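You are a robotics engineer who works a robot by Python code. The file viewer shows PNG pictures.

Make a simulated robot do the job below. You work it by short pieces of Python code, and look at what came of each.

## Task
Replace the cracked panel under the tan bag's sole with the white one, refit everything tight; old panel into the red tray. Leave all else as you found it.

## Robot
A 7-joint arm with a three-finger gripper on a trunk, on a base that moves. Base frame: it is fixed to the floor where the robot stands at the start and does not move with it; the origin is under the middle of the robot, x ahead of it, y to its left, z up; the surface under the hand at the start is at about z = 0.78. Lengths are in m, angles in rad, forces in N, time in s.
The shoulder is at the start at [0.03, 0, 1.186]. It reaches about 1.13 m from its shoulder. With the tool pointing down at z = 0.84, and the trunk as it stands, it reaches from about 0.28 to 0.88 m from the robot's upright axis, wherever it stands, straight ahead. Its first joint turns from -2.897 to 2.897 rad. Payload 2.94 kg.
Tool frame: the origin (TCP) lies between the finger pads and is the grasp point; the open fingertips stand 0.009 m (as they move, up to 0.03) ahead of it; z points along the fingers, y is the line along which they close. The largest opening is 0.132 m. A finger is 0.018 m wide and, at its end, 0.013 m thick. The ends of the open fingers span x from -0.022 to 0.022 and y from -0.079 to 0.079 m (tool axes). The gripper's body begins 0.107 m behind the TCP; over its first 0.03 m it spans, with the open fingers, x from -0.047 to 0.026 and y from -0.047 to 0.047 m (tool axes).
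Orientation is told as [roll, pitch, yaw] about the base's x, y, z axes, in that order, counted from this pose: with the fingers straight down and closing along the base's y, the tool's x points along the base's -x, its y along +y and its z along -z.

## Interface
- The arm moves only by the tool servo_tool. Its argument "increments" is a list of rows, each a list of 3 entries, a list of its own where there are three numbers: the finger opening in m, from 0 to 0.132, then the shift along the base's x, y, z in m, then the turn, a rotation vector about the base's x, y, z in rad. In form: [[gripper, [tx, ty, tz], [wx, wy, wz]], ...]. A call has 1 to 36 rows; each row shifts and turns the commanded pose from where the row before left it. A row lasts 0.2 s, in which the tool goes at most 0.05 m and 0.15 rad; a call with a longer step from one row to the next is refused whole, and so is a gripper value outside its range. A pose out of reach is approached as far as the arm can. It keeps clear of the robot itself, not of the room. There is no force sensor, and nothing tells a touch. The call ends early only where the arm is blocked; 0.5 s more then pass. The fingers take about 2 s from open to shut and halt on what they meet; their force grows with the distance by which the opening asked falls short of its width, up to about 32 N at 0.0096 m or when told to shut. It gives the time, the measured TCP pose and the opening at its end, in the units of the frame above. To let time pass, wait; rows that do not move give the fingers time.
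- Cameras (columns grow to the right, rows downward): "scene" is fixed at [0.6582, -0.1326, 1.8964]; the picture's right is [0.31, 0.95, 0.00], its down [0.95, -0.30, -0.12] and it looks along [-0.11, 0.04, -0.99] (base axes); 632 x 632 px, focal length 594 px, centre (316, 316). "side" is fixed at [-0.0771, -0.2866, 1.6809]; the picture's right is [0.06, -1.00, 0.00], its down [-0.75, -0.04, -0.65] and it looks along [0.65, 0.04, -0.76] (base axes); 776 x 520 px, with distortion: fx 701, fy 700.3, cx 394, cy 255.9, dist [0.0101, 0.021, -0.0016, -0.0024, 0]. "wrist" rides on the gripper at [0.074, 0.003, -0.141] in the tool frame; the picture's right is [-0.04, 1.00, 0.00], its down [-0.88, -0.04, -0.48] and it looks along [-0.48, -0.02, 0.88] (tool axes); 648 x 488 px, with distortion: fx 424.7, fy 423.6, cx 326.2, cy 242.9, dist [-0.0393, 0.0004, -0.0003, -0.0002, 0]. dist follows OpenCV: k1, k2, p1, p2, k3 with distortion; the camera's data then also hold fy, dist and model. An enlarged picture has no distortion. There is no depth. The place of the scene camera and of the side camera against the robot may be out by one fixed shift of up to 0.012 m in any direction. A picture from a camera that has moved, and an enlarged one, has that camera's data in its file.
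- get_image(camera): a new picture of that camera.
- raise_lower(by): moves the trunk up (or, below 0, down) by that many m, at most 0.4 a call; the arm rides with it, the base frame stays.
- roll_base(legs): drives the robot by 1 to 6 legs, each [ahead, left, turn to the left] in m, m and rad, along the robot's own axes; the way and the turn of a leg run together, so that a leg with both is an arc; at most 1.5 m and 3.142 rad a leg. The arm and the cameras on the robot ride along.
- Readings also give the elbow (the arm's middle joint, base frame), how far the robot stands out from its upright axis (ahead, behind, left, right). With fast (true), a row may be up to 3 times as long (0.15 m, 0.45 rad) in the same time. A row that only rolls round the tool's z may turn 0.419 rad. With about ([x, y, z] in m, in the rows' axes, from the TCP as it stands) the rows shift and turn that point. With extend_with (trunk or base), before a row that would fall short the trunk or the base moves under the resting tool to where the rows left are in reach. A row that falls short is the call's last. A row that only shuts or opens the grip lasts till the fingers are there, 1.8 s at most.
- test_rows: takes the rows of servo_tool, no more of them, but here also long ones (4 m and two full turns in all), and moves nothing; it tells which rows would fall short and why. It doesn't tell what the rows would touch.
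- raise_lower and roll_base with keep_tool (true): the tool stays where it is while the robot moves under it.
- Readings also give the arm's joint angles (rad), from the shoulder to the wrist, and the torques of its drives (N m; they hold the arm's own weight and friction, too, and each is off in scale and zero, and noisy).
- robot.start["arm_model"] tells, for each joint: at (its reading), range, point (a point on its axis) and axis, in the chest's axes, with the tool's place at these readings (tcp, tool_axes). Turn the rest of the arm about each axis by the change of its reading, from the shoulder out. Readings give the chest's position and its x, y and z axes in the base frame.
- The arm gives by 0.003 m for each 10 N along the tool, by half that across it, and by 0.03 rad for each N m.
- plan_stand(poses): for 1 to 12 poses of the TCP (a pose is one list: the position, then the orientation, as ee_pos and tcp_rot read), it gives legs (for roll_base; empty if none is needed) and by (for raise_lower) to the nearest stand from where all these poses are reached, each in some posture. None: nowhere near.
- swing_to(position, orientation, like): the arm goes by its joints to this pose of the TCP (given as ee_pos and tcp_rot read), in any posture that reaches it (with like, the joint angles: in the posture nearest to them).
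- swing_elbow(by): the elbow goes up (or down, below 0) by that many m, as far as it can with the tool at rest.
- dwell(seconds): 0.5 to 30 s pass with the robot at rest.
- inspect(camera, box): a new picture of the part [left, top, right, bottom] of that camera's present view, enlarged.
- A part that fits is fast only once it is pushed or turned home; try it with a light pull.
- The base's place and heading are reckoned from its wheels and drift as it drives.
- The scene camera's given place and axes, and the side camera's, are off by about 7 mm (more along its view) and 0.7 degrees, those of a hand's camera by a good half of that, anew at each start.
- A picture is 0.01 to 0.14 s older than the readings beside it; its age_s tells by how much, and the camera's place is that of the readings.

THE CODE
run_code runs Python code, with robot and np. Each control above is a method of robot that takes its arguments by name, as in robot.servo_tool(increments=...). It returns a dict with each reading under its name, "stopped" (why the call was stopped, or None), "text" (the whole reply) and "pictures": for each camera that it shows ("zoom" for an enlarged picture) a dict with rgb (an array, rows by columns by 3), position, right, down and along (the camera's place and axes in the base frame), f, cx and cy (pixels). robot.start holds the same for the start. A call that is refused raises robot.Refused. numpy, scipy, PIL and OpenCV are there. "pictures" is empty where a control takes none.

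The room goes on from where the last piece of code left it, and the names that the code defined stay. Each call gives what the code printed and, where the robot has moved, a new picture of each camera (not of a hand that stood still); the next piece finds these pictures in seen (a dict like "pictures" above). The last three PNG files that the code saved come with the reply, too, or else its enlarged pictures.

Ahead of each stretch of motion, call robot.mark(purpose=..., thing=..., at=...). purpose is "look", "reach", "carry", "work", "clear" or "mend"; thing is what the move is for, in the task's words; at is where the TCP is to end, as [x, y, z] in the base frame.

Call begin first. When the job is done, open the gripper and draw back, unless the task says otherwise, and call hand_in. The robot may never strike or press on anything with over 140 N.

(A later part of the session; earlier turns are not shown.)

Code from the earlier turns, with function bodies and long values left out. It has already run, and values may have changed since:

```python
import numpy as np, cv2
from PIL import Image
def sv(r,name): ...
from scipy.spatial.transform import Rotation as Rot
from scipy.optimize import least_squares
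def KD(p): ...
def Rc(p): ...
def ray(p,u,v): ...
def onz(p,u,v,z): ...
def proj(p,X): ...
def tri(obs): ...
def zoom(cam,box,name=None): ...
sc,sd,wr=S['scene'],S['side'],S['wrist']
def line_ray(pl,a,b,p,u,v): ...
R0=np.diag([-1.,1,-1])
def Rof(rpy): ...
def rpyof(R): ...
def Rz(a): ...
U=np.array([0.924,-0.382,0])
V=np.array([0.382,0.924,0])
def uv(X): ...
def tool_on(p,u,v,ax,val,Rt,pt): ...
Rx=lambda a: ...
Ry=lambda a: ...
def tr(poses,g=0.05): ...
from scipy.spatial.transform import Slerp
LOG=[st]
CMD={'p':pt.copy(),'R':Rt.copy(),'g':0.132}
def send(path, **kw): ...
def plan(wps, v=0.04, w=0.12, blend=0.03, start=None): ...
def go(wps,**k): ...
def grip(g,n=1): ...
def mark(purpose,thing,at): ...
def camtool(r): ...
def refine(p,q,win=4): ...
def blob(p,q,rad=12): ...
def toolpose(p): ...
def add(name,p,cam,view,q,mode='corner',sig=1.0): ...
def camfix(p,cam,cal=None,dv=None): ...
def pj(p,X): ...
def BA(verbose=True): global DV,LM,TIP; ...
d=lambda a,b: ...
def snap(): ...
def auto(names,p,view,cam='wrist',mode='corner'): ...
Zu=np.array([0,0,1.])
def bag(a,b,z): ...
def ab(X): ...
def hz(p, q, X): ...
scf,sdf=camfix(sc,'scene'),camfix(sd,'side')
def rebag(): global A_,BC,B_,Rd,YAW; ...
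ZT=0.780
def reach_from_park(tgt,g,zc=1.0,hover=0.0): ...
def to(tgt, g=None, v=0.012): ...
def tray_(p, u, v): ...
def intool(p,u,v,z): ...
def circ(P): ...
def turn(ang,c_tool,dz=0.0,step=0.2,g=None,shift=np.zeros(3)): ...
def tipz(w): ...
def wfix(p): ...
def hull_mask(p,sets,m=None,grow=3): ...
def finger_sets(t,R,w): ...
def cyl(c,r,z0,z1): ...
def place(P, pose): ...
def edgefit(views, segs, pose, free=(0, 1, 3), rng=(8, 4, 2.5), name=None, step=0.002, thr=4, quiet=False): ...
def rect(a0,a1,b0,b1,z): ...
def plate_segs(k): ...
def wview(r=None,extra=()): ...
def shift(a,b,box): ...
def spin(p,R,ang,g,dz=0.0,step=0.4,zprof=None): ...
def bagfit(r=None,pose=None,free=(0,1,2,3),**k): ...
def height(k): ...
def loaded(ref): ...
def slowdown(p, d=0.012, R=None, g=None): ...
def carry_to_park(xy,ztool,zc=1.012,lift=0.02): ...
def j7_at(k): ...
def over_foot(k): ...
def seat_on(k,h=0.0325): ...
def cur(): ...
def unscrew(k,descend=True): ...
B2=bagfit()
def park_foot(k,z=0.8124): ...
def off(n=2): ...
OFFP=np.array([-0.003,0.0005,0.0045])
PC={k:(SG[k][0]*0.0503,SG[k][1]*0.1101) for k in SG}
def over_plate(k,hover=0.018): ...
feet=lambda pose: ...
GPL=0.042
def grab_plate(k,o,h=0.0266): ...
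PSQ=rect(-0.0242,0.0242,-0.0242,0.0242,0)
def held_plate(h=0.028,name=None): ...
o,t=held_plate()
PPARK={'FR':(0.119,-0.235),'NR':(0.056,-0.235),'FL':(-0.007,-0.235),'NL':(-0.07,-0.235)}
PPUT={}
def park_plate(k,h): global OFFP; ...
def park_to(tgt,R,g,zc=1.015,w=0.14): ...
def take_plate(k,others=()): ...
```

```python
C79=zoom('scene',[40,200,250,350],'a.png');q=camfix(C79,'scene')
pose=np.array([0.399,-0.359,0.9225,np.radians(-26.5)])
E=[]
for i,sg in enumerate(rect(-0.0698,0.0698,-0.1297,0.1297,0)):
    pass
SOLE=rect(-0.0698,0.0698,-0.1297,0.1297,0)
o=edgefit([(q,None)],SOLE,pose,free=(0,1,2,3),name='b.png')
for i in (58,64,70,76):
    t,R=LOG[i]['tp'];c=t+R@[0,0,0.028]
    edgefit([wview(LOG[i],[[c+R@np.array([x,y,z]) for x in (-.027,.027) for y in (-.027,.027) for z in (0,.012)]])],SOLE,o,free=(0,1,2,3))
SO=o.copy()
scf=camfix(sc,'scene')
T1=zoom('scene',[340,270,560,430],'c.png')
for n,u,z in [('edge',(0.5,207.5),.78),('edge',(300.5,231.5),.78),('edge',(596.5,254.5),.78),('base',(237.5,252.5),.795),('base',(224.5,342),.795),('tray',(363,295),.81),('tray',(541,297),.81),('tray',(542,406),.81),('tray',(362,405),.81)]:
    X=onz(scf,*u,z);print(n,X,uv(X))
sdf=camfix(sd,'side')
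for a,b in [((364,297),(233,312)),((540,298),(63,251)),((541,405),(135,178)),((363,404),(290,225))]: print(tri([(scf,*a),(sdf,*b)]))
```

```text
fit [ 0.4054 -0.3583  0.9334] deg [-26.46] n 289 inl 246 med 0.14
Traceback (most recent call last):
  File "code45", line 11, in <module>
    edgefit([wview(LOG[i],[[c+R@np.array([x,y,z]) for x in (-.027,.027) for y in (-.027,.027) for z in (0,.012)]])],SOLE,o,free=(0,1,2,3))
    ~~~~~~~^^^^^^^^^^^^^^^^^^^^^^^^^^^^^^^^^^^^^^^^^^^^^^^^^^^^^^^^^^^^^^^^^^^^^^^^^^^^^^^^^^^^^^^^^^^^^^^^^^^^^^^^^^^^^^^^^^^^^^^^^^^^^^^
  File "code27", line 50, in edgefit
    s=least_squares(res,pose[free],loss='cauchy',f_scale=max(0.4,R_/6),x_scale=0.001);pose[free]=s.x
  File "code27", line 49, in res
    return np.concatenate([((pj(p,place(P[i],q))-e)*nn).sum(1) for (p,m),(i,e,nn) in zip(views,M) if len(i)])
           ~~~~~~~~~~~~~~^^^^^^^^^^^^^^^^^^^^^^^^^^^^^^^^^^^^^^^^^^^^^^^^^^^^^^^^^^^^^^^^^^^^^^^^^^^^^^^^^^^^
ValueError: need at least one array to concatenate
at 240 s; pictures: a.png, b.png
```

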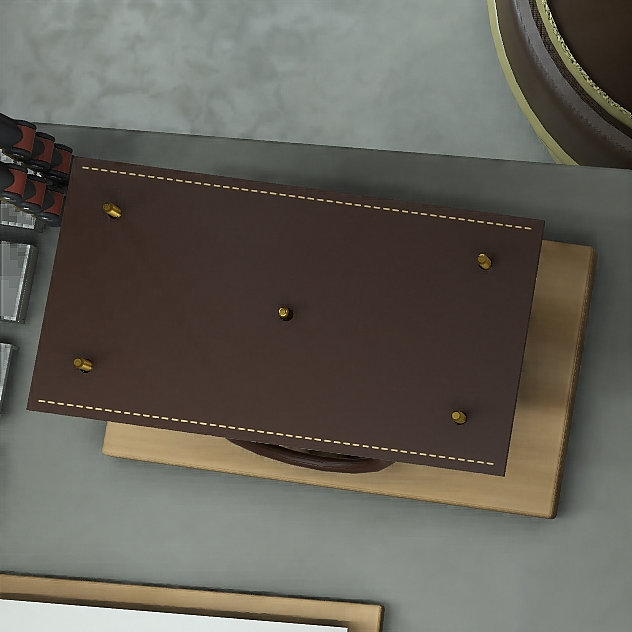

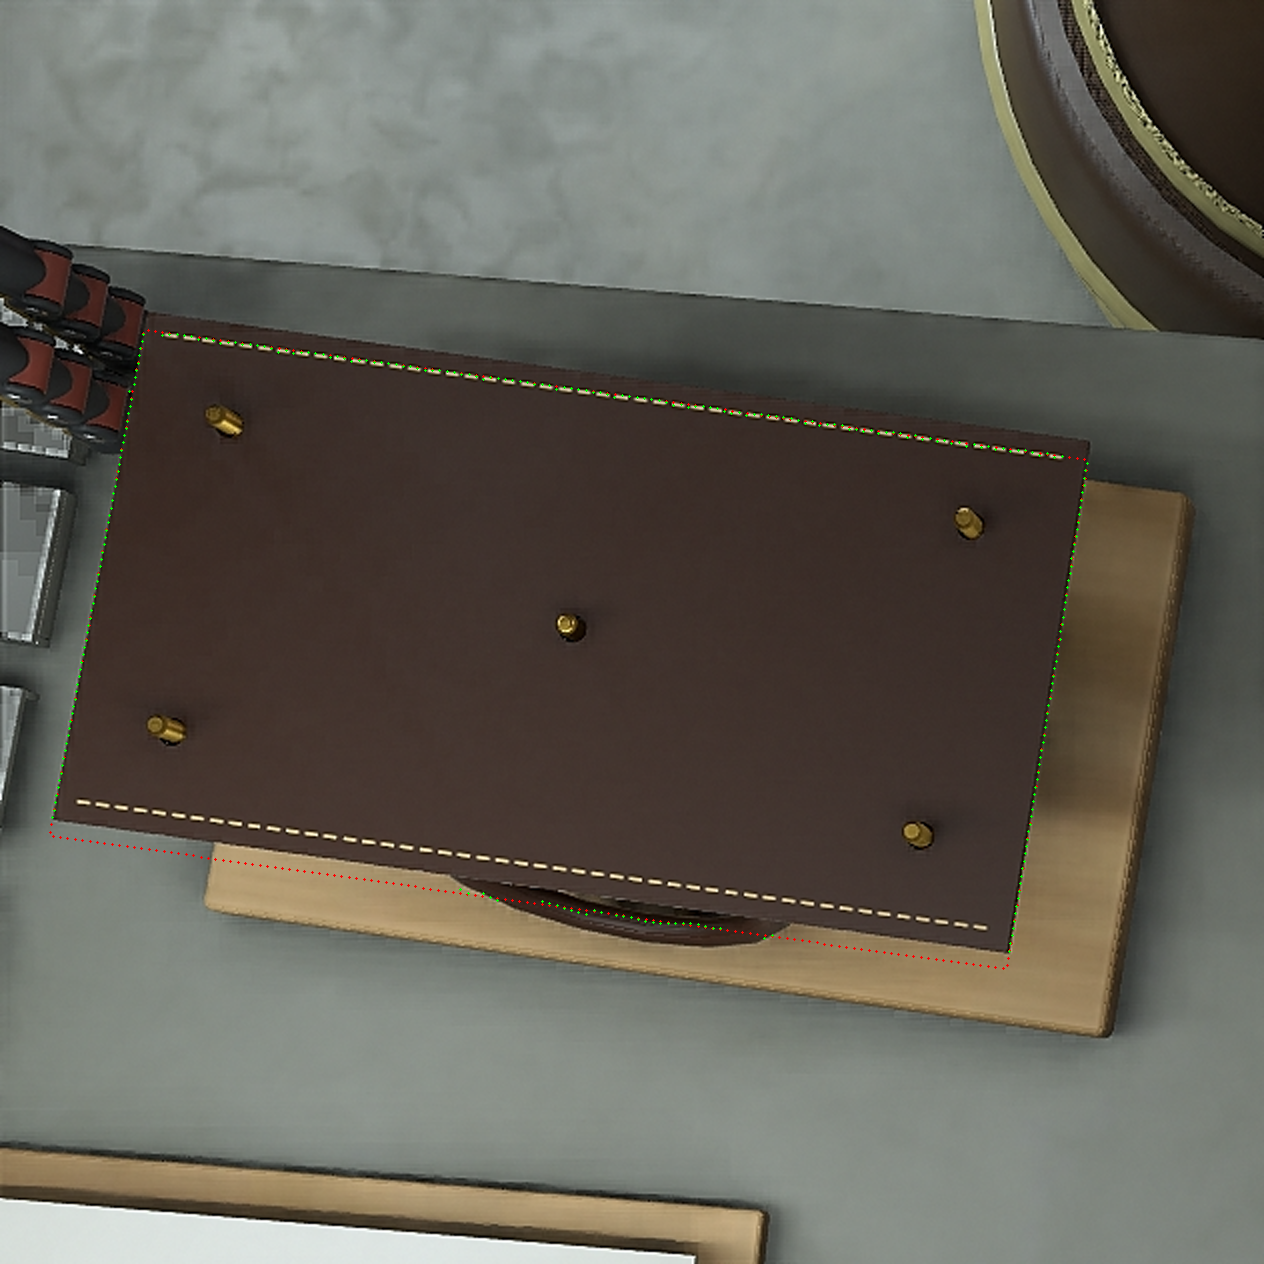

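```python
q=camfix(C79,'scene')
cs=[onz(q,*(refine(C79,u)+0.5),0.9225) for u in [(543,220),(505,476),(27,410),(72,156)]]
print(cs,[np.linalg.norm(cs[i]-cs[(i+1)%4]) for i in range(4)],np.mean(cs,0))
pins=[onz(q,u+.5,v+.5,0.934) for u,v in [(483,258),(458.5,415.5),(79,363),(108.5,208),(283,312)]]
print(pins,np.mean(pins[:4],0),[np.linalg.norm(pins[i]-pins[(i+1)%4]) for i in range(4)])
SO=np.array([*np.mean(cs,0)[:2],0.9225,np.radians(-26.5)])
o=edgefit([(q,None)],SOLE,SO,free=(0,1,3),rng=(3,2))
for i in (58,64,70,76):
    t,R=LOG[i]['tp'];c=t+R@[0,0,0.028]
    edgefit([wview(LOG[i],[[c+R@np.array([x,y,z]) for x in (-.027,.027) for y in (-.027,.027) for z in (0,.012)]])],SOLE,o,free=(0,1,3),rng=(5,3,2))
scf=camfix(sc,'scene')
T1=zoom('scene',[340,270,560,430],'c.png')
for n,u,z in [('edge',(0.5,207.5),.78),('edge',(300.5,231.5),.78),('edge',(596.5,254.5),.78),('base',(237.5,252.5),.795),('base',(224.5,342),.795),('tray',(363,295),.81),('tray',(541,297),.81),('tray',(542,406),.81),('tray',(362,405),.81)]:
    X=onz(scf,*u,z);print(n,X,uv(X))
sdf=camfix(sd,'side')
for a,b in [((364,297),(233,312)),((540,298),(63,251)),((541,405),(135,178)),((363,404),(290,225))]: print(tri([(scf,*a),(sdf,*b)]))
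```

```text
[array([ 0.3931, -0.21  ,  0.9225]), array([ 0.5202, -0.2731,  0.9225]), array([ 0.4031, -0.5078,  0.9225]), array([ 0.2751, -0.4453,  0.9225])] [np.float64(0.14198227811512237), np.float64(0.2622095723977329), np.float64(0.14250539456829645), np.float64(0.26328322485826894)] [ 0.3979 -0.359   0.9225]
[array([ 0.4055, -0.2468,  0.934 ]), array([ 0.483 , -0.2848,  0.934 ]), array([ 0.3913, -0.4694,  0.934 ]), array([ 0.3148, -0.4309,  0.934 ]), array([ 0.3995, -0.3576,  0.934 ])] [ 0.3987 -0.3579  0.934 ] [np.float64(0.0863606914412227), np.float64(0.20619791416173336), np.float64(0.0856461607018574), np.float64(0.20519835757830363)]
  fit [ 0.3975 -0.3575  0.9225] deg [-26.42] n 121 inl 118 med 0.14
  fit [ 0.3989 -0.3588  0.9225] deg [-26.44] n 64 inl 64 med 0.07
  fit [ 0.3959 -0.3596  0.9225] deg [-25.15] n 134 inl 97 med 0.52
  fit [ 0.3961 -0.357   0.9225] deg [-26.5] n 66 inl 66 med 0.12
  fit [ 0.3981 -0.3573  0.9225] deg [-26.46] n 95 inl 93 med 0.07
edge [ 0.1549 -0.5991  0.78  ] [ 0.372  -0.4944]
edge [ 0.3807 -0.0719  0.78  ] [0.3792 0.079 ]
edge [0.6004 0.4442 0.78  ] [0.385  0.6398]
base [ 0.385  -0.1966  0.795 ] [ 0.4309 -0.0346]
base [ 0.5365 -0.2701  0.795 ] [ 0.5989 -0.0446]
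tray [ 0.5365 -0.0026  0.81  ] [0.4968 0.2025]
tray [0.6431 0.3039 0.81  ] [0.4781 0.5265]
tray [0.8277 0.2358 0.81  ] [0.6748 0.5341]
tray [ 0.7238 -0.069   0.81  ] [0.6951 0.2127]
(array([ 0.5408, -0.004 ,  0.8063]), [0.0024, 0.0024])
(array([0.6453, 0.2973, 0.8106]), [0.0039, 0.0039])
(array([0.8264, 0.2325, 0.8083]), [0.0028, 0.0028])
(array([ 0.7226, -0.0669,  0.8122]), [0.0, 0.0])
at 240 s; pictures: c.png
```

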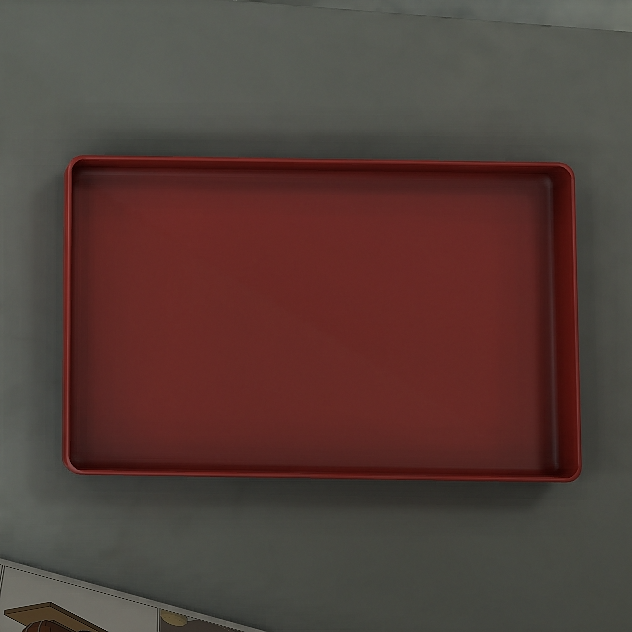

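```python
B2[:]=[0.3987,-0.3583,0.9254,np.radians(-26.45)];Rd=Rz(B2[3])@R0
def bg(a,b,z): X=place((a,b,0),B2)[0];X[2]=z;return X
def bgi(X): X=np.array(X);return np.r_[(Rz(-B2[3])@(X-B2[:3]))[:2],X[2]]
def Rhz(pitch,dyaw=0): return Rz(B2[3]+dyaw)@Rx(-np.pi/2+np.radians(pitch))@R0
def tcp_for(tip,R,w): return tip-R@np.array([0,w/2,tipz(w)])   # tip = end of the lower pad
WP=0.018
Rp=Rhz(3.5)
pre=tcp_for(bg(0,0.1307+0.014,0.9140),Rp,WP)
th=np.radians(42);hU=np.arctan2(U[1],U[0])
Rpark=Rz(hU-th+np.pi/2)@Rx(-np.pi/2)@R0;dP=Rpark[:,2]
Epark=0.339*U+0.216*V;print(Epark,dP)
def tr(poses,g=0.05):
    p=CMD['p'].copy();R=CMD['R'].copy();rows=[]
    for q,Q in poses:
        rows.append([g,list(np.array(q)-p),list(Rot.from_matrix(Q@R.T).as_rotvec())]);p=np.array(q);R=Q
    return robot.test_rows(increments=rows)['text']
p=CMD['p'].copy();of=off()
print(tr([(p+[0,0,0.2],Rd),(bg(0,0.2,1.0),Rp),(pre,Rp),(pre+[0,0,0.07],Rhz(0)),(Epark+[0,0,0.9],Rpark),(Epark+[0,0,0.785],Rpark),(Epark-0.06*dP+[0,0,0.785],Rpark),(Epark-0.06*dP+[0,0,0.95],Rpark),(bg(0,0,1.02),Rz(-np.pi/2)@Rd)]))
mark('reach',"bag's sole",pre)
wps=[(p+[0,0,0.07],Rd,0.06),(p+[0,0,0.17],Rd,0.05),(bg(-0.05,-0.15,1.03)-of,Rz(B2[3])@Rx(-0.15)@R0,0.04),(bg(0,0.14,1.02)-of,Rz(B2[3])@Rx(-1.2)@R0,WP),(bg(0,0.205,0.96)-of,Rp,WP),(pre-of+0.012*Rz(B2[3])[:,1],Rp,WP),(pre-of,Rp,WP)]
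r=go(wps,v=0.04,w=0.12,blend=0.025);snap();print(r['text'])
zoom('wrist',[200,110,440,290],'a.png');zoom('side',[330,260,450,380],'b.png');
```

```text
[0.3957 0.0701 0.    ] [ 0.4311 -0.9023 -0.    ]
every row is in reach
#79 t=245.2 pos [ 0.4735 -0.2023  0.9255] err mm [-6.   0.2  6. ] rot err [-0.0038 -0.0003 -0.0004] w 0.0173 tq [-0.69, -26.91, -18.37, -5.57, -0.69, 2.41, -0.24]
  view 79 tool [ 0.474  -0.2031  0.9255] -cmd mm [-5.5 -0.5  6. ] rot [-0.0035 -0.0018 -0.0012]
time: 245.2
ee_pos: [0.4735, -0.2023, 0.9255]
tcp_rot: [-1.513, -0.002, -0.462]
gripper_width: 0.0173
joint angles: [-0.065, 0.735, 0.817, 1.227, -1.056, 1.693, 1.262]
joint torques: [-0.69, -26.91, -18.37, -5.57, -0.69, 2.41, -0.24]
elbow: [0.4024, 0.0246, 1.315]
joints allow a turn about the tool's z of: [1.745, -4.363]
trunk travel left (down, up): [-0.25, 0.29]
robot x, y, heading: [-0.0017, 0.0019, -0.004]
stands out: [0.657, 0.27, 0.27, 0.27]
chest position: [0.0065, -0.0002, 1.1843]
chest axes: [[1.0, 0.0, -0.0054], [0.0, 1.0, -0.0008], [0.0054, 0.0008, 1.0]]
at 245 s; pictures: scene, wrist, side, a.png, b.png
```

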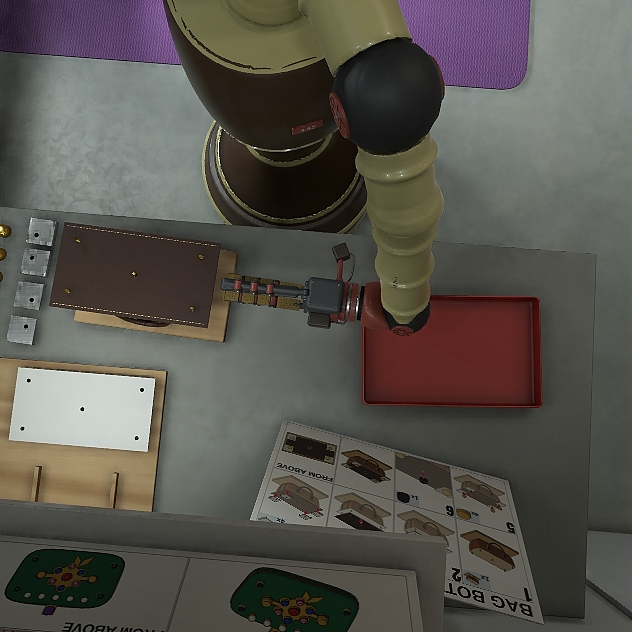

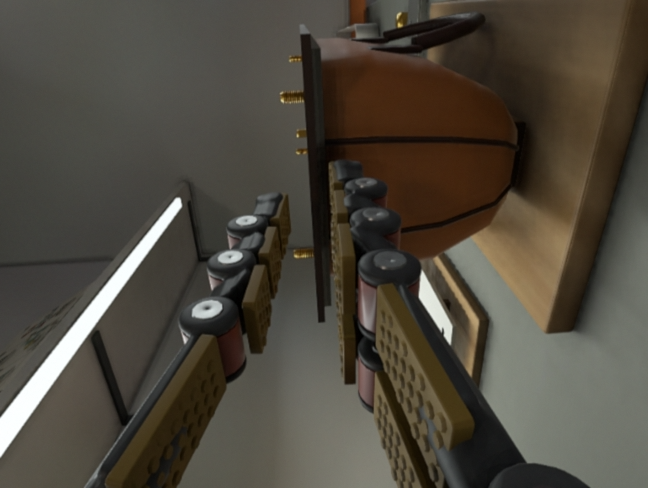

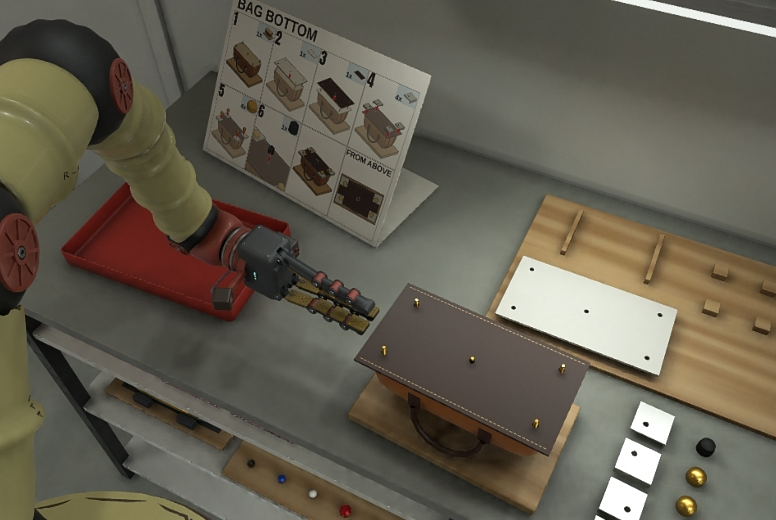

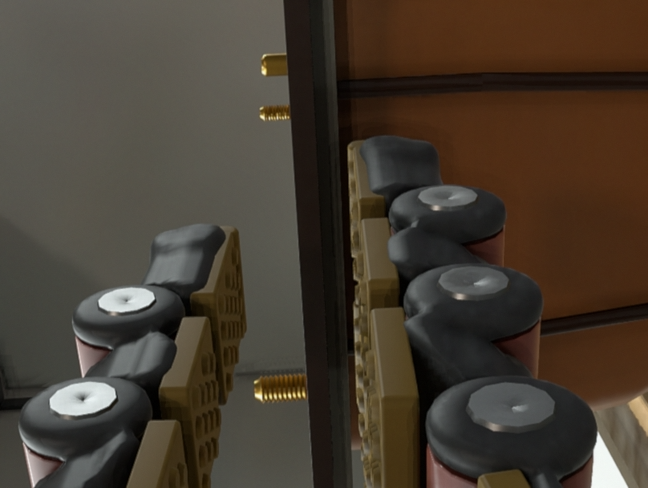

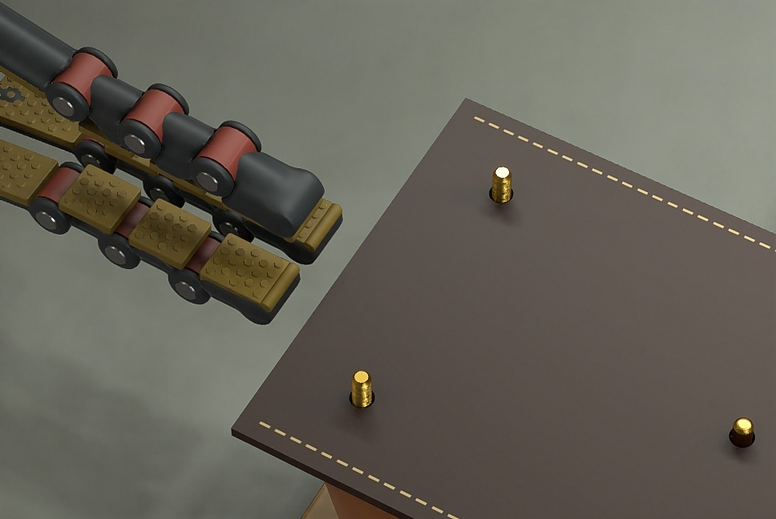

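```python
Wa=zoom('wrist',[250,10,390,115]);Wb=zoom('wrist',[255,230,395,335])
br=lambda p:(255*(p['rgb']/255.)**0.55).astype(np.uint8)
Image.fromarray(np.vstack([br(Wa),br(Wb)])).save('a.png')
Cs=zoom('scene',[185,235,285,335],'b.png')
Ss=zoom('side',[335,275,425,365],'c.png')
t,R=LOG[-1]['tp'];w=LOG[-1]['gripper_width']
print('tip (bag frame)',bgi(t+R@[0,w/2,tipz(w)]))
for nm,P in (('Wa',Wa),('Wb',Wb)):
    q=wfix(P);a=-1 if nm=='Wa' else 1
    print(nm,'sole top/bot',pj(q,bg(a*0.0705,0.1307,0.9225)),pj(q,bg(a*0.0705,0.1307,0.9185)),'panel bot',pj(q,bg(a*0.0648,0.1248,0.9145)),'pin',pj(q,bg(a*0.043,0.103,0.934)))
```

```text
tip (bag frame) [-0.0017  0.1437  0.9151]
Wa sole top/bot [[243.2316 120.1597]] [[290.8467 117.8842]] panel bot [[337.741  185.2659]] pin [[147.5748 411.9017]]
Wb sole top/bot [[300.2884 440.511 ]] [[334.5575 438.1106]] panel bot [[363.4634 365.474 ]] pin [[185.0983 123.6037]]
at 245 s; pictures: a.png, b.png, c.png
```

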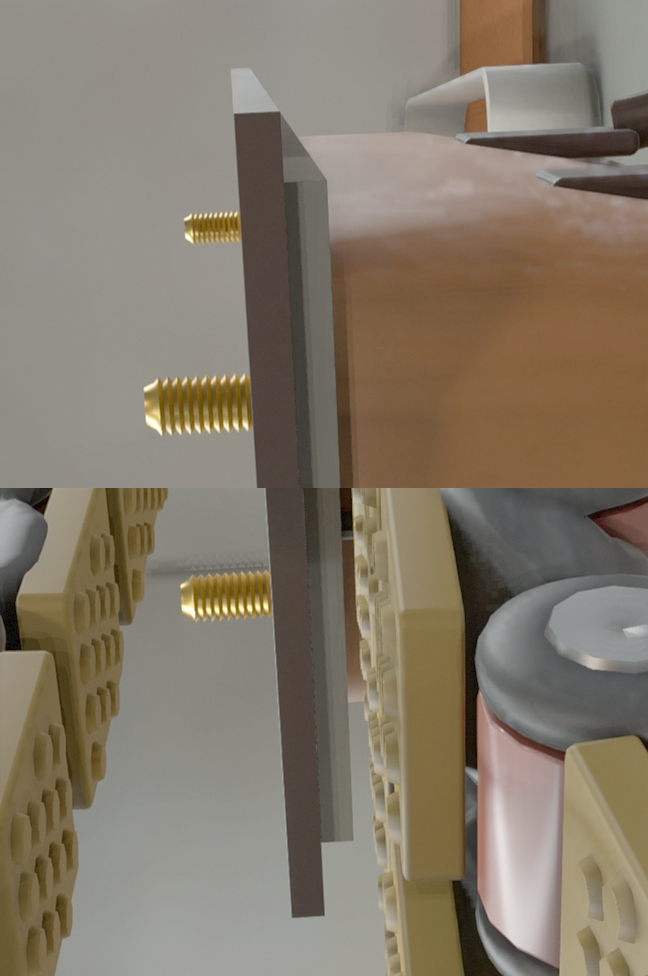

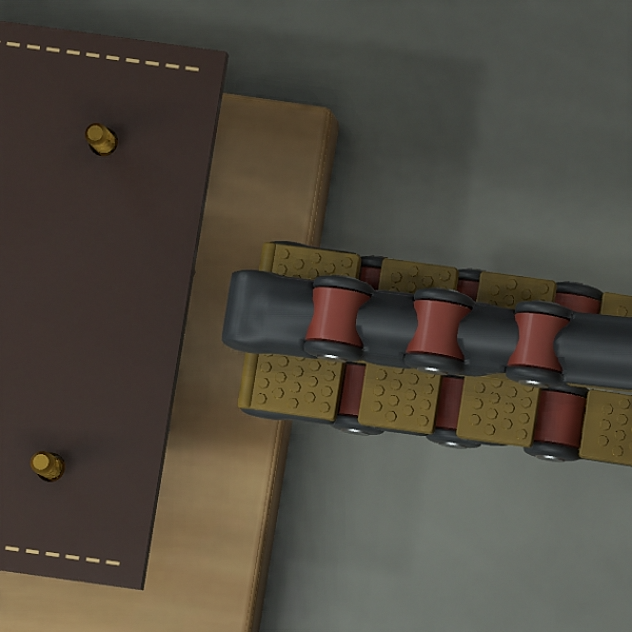

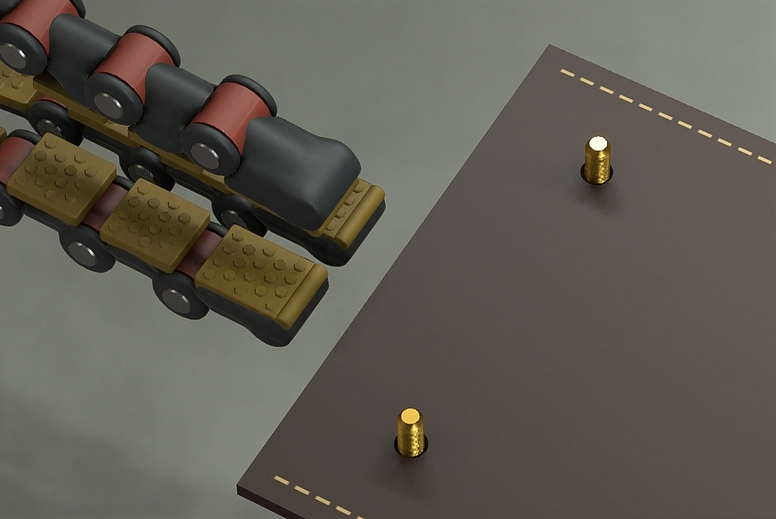

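```python
ob=[(Wa,(234,113),(-0.0705,0.1307,0.9225)),(Wa,(281,112),(-0.0705,0.1307,0.9185)),(Wa,(327,180),(-0.0648,0.1248,0.9145)),(Wb,(292,429),(0.0705,0.1307,0.9225)),(Wb,(325,428),(0.0705,0.1307,0.9185)),(Wb,(353,353),(0.0648,0.1248,0.9145))]
def res(x): return np.concatenate([pj(wfix(P),bg(X[0]+x[0],X[1]+x[1],X[2]+x[2]))[0]-np.array(u)-0.5 for P,u,X in ob])
s=least_squares(res,np.zeros(3),x_scale=1e-3);print('bag shift',s.x,np.round(s.fun,1))
tipb=bgi(t+R@[0,w/2,tipz(w)])-s.x;print('tip rel',tipb)
q=camfix(Cs,'scene');print('scene tips',[bgi(onz(q,*u,tipb[2])) for u in [(263,244),(238,407)]],'sole',[bgi(onz(q,*u,0.9225)) for u in [(224.5,52),(140,589)]])
q=camfix(Ss,'side');print('side tips',[bgi(onz(q,*u,tipb[2])) for u in [(384,189),(347,247),(328,268),(289,327)]],'sole',[bgi(onz(q,*u,0.9225)) for u in [(549,44),(237,485)]])
for u,v in [((263,244),(289,327)),((238,407),(384,189))]: print(bgi(tri([(camfix(Cs,'scene'),*u),(camfix(Ss,'side'),*v)])[0]))
for u,v in [((224.5,52),(237,485)),((140,589),(549,44))]: print(bgi(tri([(camfix(Cs,'scene'),*u),(camfix(Ss,'side'),*v)])[0]))
print('pins',[bgi(tri([(camfix(Cs,'scene'),*u),(camfix(Ss,'side'),*v)])[0]) for u,v in [((94.5,132),(410.5,416)),((41,461),(598.5,144))]])
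```

```text
bag shift [-0.0004 -0.0016  0.0008] [-1.3  1.1 -1.1 -0.1 -0.  -1.   0.1 -0.1  1.2 -1.5  2.   1.4]
tip rel [-0.0013  0.1453  0.9143]
scene tips [array([-0.0236,  0.1456,  0.9143]), array([0.0198, 0.1458, 0.9143])] sole [array([-0.0711,  0.1294,  0.9225]), array([0.0707, 0.1296, 0.9225])]
side tips [array([0.0195, 0.1458, 0.9143]), array([0.0009, 0.1448, 0.9143]), array([-0.0064,  0.1456,  0.9143]), array([-0.0249,  0.1449,  0.9143])] sole [array([0.0708, 0.1301, 0.9225]), array([-0.0709,  0.1299,  0.9225])]
[-0.0239  0.1454  0.9127]
[0.0197 0.1458 0.9141]
[-0.0711  0.1296  0.923 ]
[0.0706 0.1298 0.9229]
pins [array([-0.0434,  0.1018,  0.9343]), array([0.0425, 0.1017, 0.9339])]
at 245 s; pictures: none, as the robot has not moved
```

```python
Bv=Rz(B2[3])[:,1];Av=Rz(B2[3])[:,0]
def rel(da,db,dz,fs=(0.3,0.65,0.9,1),R=None,g=None,tipfix=True):
    p0=CMD['p'].copy();R0_=CMD['R'];R1=R0_ if R is None else R;g0=CMD['g'];g1=g0 if g is None else g
    sl=Slerp([0,1],Rot.from_matrix([R0_,R1]));d=da*Av+db*Bv+dz*Zu
    return [(p0+d*f,sl(f).as_matrix(),g0+(g1-g0)*f) for f in fs]
send(rel(0.0016,-0.0195,0));snap()
def sole_view(name='a.png'):
    Wa=zoom('wrist',[250,0,390,105]);Wm=zoom('wrist',[250,120,390,225]);Wb=zoom('wrist',[255,250,395,355])
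    Image.fromarray(np.hstack([br(Wa),br(Wm),br(Wb)])).save(name);return Wa,Wm,Wb
Wa,Wm,Wb=sole_view()
Cs=zoom('scene',[185,235,285,335],'b.png')
Ss=zoom('side',[335,275,425,365],'c.png')
t,R=LOG[-1]['tp'];w=LOG[-1]['gripper_width'];print('tip (bag frame)',bgi(t+R@[0,w/2,tipz(w)]))
```

```text
#80 t=246.5 pos [ 0.4683 -0.2217  0.9254] err mm [-3.9 -1.   5.9] rot err [-0.0038 -0.0003 -0.0004] w 0.0173 tq [-0.4, -27.2, -18.08, -5.05, -0.86, 2.26, -0.22]
  view 80 tool [ 0.4686 -0.2223  0.926 ] -cmd mm [-3.6 -1.6  6.5] rot [-0.0052 -0.0009  0.0002]
tip (bag frame) [0.002  0.1241 0.9157]
at 246 s; pictures: scene, wrist, side, a.png, b.png, c.png
```

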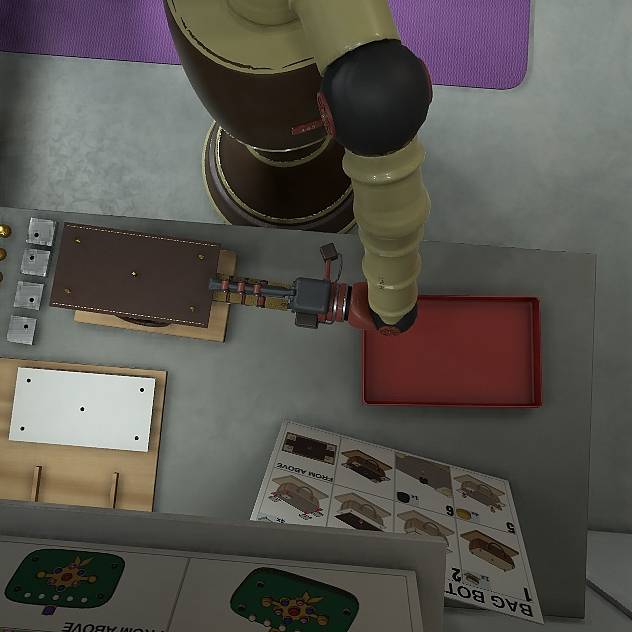

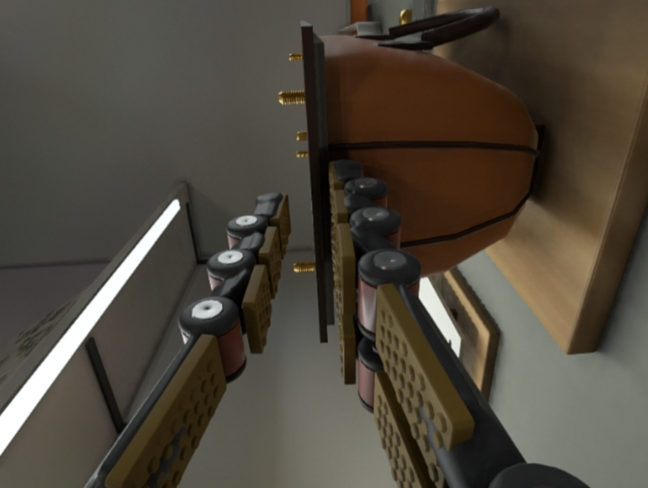

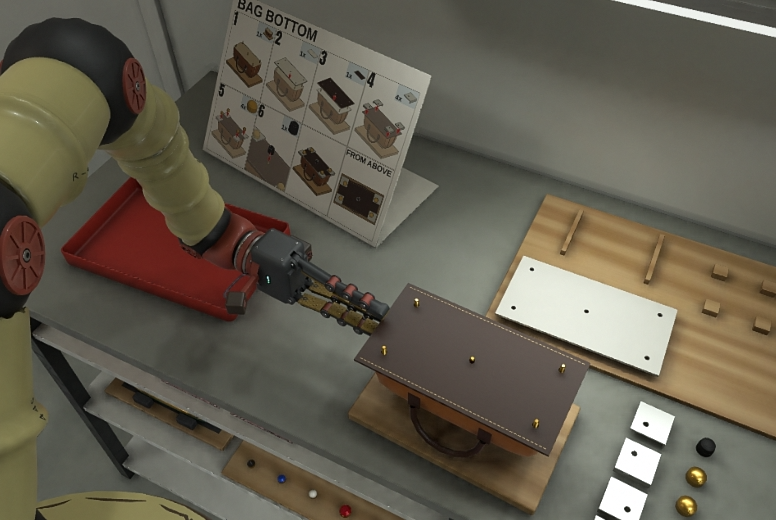

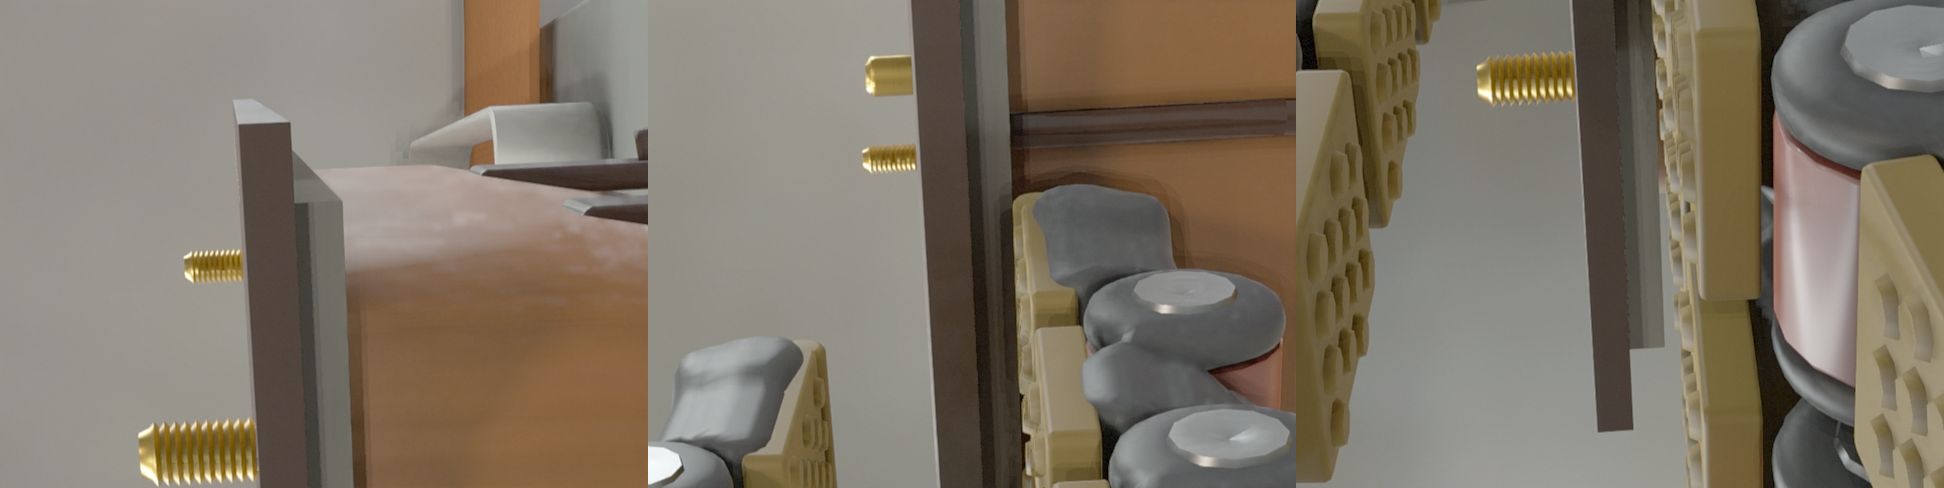

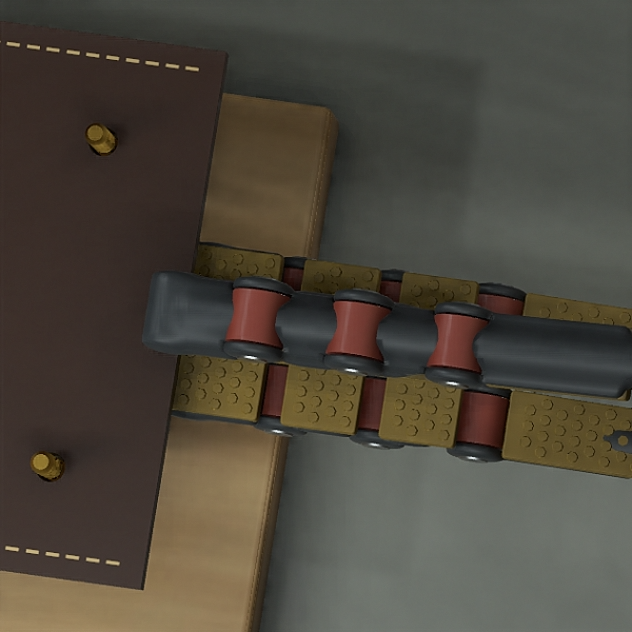

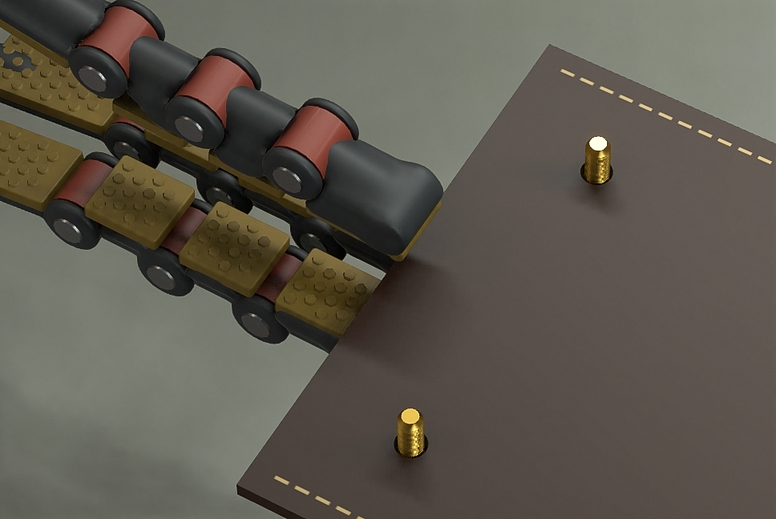

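```python
mark('work',"bag's sole",cur()+[0,0,0.021])
send(rel(0,0,0.0215,fs=(0.12,0.27,0.45,0.65,0.83,0.95,1)));snap()
Wa,Wm,Wb=sole_view()
Cs=zoom('scene',[185,235,285,335],'b.png')
Ss=zoom('side',[335,275,425,365],'c.png')
t,R=LOG[-1]['tp'];w=LOG[-1]['gripper_width'];print('tip (bag frame)',bgi(t+R@[0,w/2,tipz(w)]))
```

```text
#81 t=248.1 pos [ 0.4691 -0.2212  0.9478] err mm [-3.1 -0.5  6.8] rot err [-0.0038 -0.0003 -0.0004] w 0.0173 tq [0.01, -27.16, -18.52, -5.5, -0.86, 2.55, -0.2]
  view 81 tool [ 0.4682 -0.2206  0.9468] -cmd mm [-4.1  0.1  5.8] rot [-0.0024 -0.0021 -0.0002]
tip (bag frame) [0.0009 0.1254 0.9364]
at 248 s; pictures: scene, wrist, side, a.png, b.png, c.png
```

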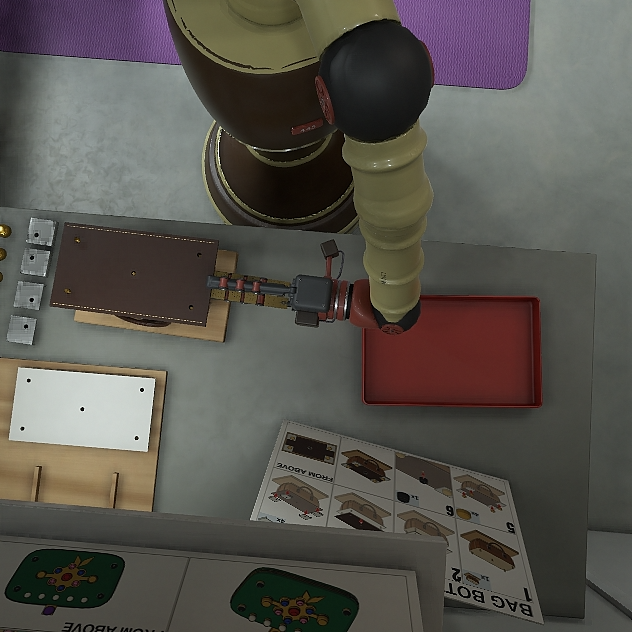

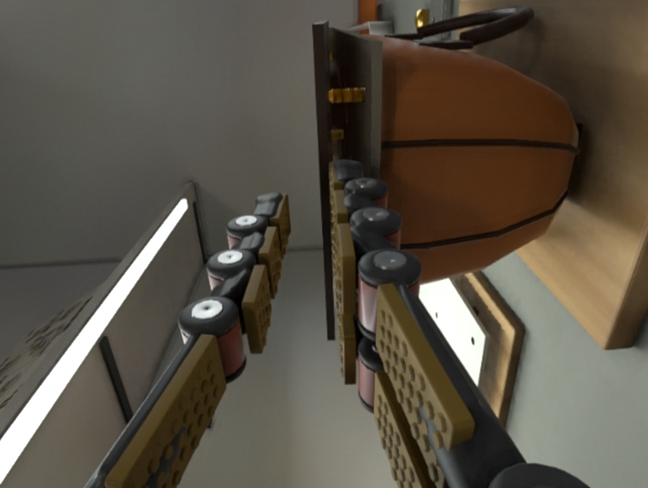

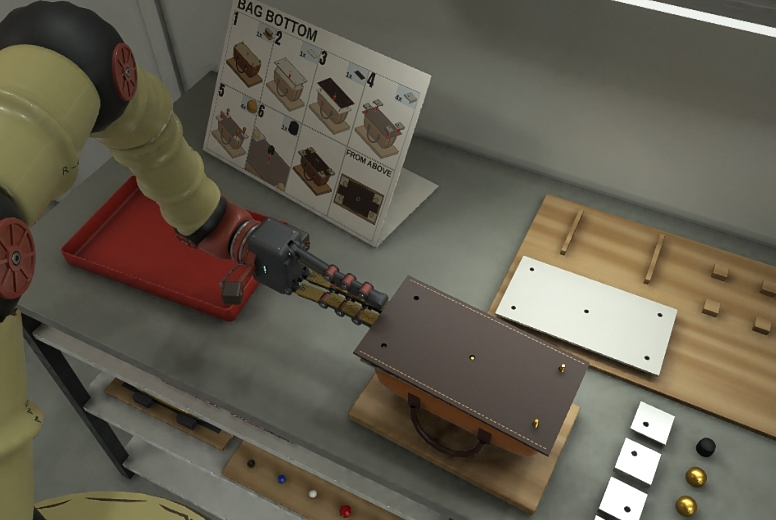

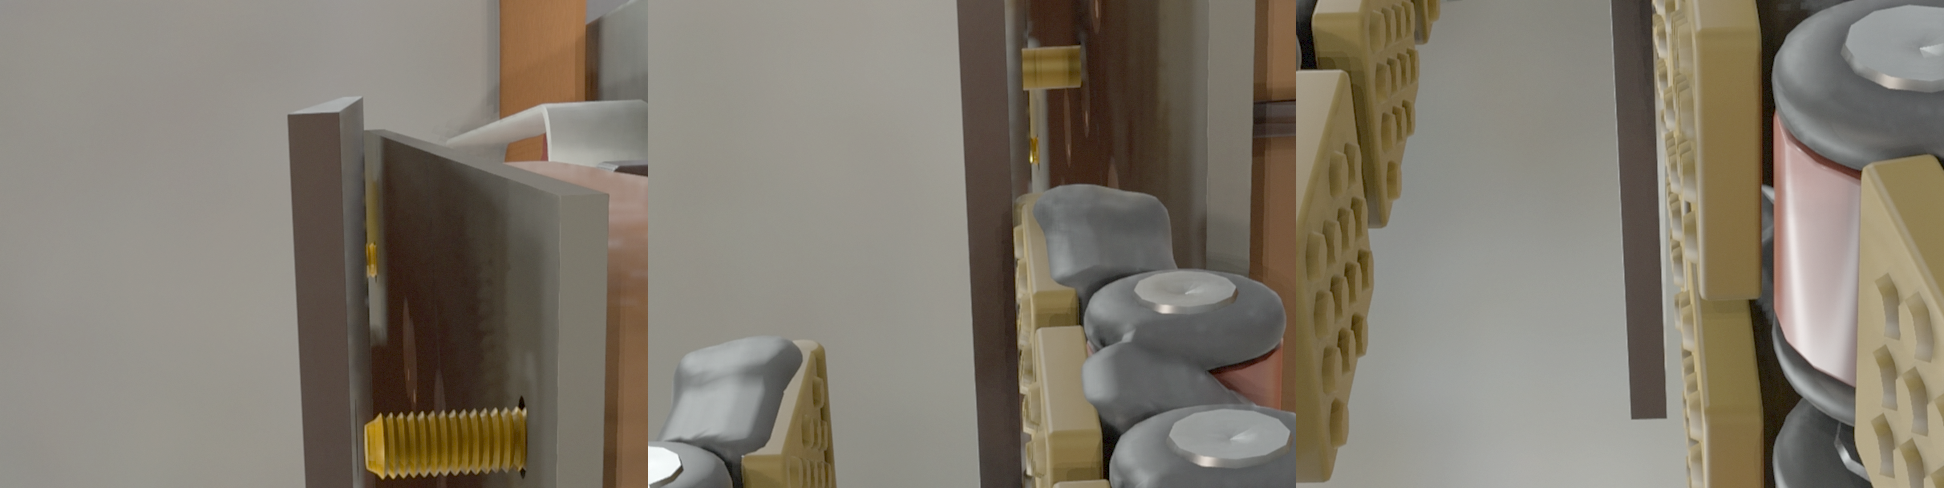

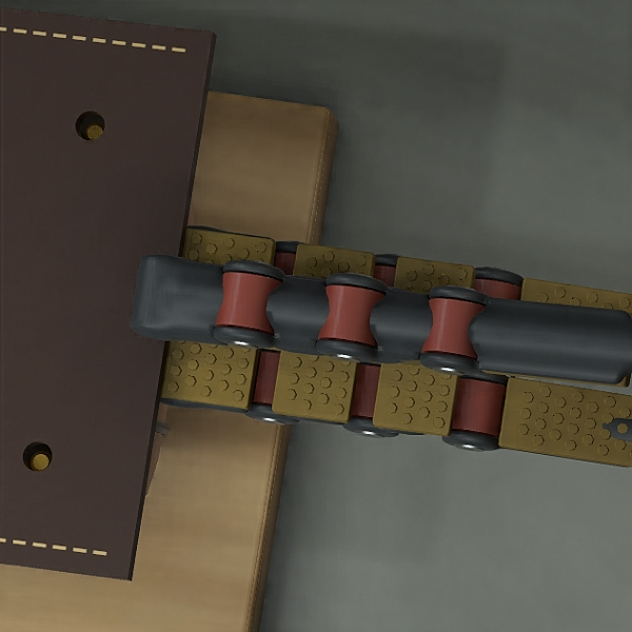

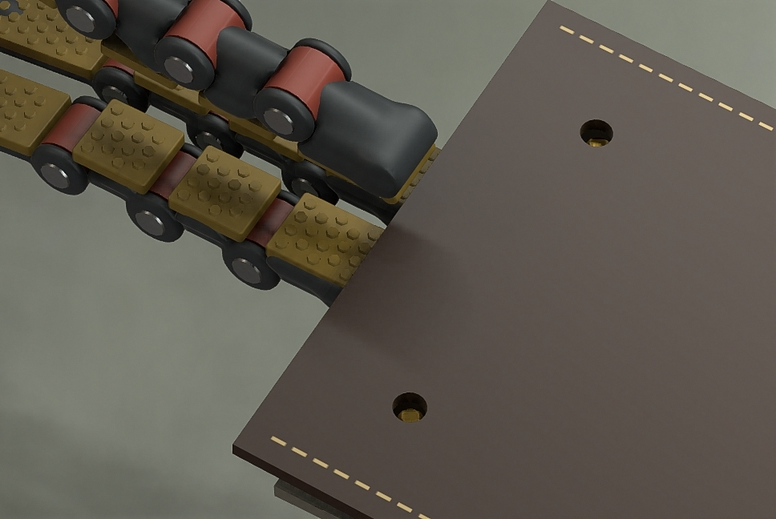

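```python
path=rel(-0.0005,-0.017,-0.0003)
send(path);grip(0.0);snap()
print('tip',bgi(cur()))
zoom('scene',[40,200,250,350],'b.png')
mark('carry',"bag's sole",Epark+[0,0,0.784])
send(rel(0,0.0004,0.012,fs=(0.2,0.45,0.7,0.9,1),R=Rhz(0)));snap()
Wa,Wm,Wb=sole_view()
C84=zoom('scene',[30,190,250,350],'b.png');S84=zoom('side',[335,250,615,470],'c.png')
```

```text
#82 t=249.3 pos [ 0.4611 -0.2359  0.9473] err mm [-3.1 -0.2  6.6] rot err [-0.0038 -0.0003 -0.0004] w 0.0173 tq [-0.54, -26.99, -18.35, -5.26, -0.82, 2.61, -0.28]
#83 t=250.8 pos [ 0.46   -0.2379  0.9463] err mm [-4.2 -2.2  5.6] rot err [ 0.0024 -0.0012  0.0006] w 0.0043 tq [-2.18, -27.51, -18.72, -5.35, -0.77, 2.89, -0.18]
  view 83 tool [ 0.4595 -0.2374  0.9456] -cmd mm [-4.8 -1.7  4.9] rot [ 0.0027 -0.0016  0.001 ]
tip [0.0005 0.1353 0.9456]
#84 t=252.3 pos [ 0.4611 -0.2343  0.9598] err mm [-3.3  1.   7.1] rot err [-0.0024  0.0001  0.0016] w 0.0043 tq [-1.13, -27.08, -18.84, -5.37, -0.85, 2.96, -0.2]
  view 84 tool [ 0.4605 -0.2339  0.9596] -cmd mm [-3.9  1.5  6.9] rot [-0.0019 -0.0014  0.0013]
at 252 s; pictures: scene, wrist, side, a.png, b.png, c.png
```

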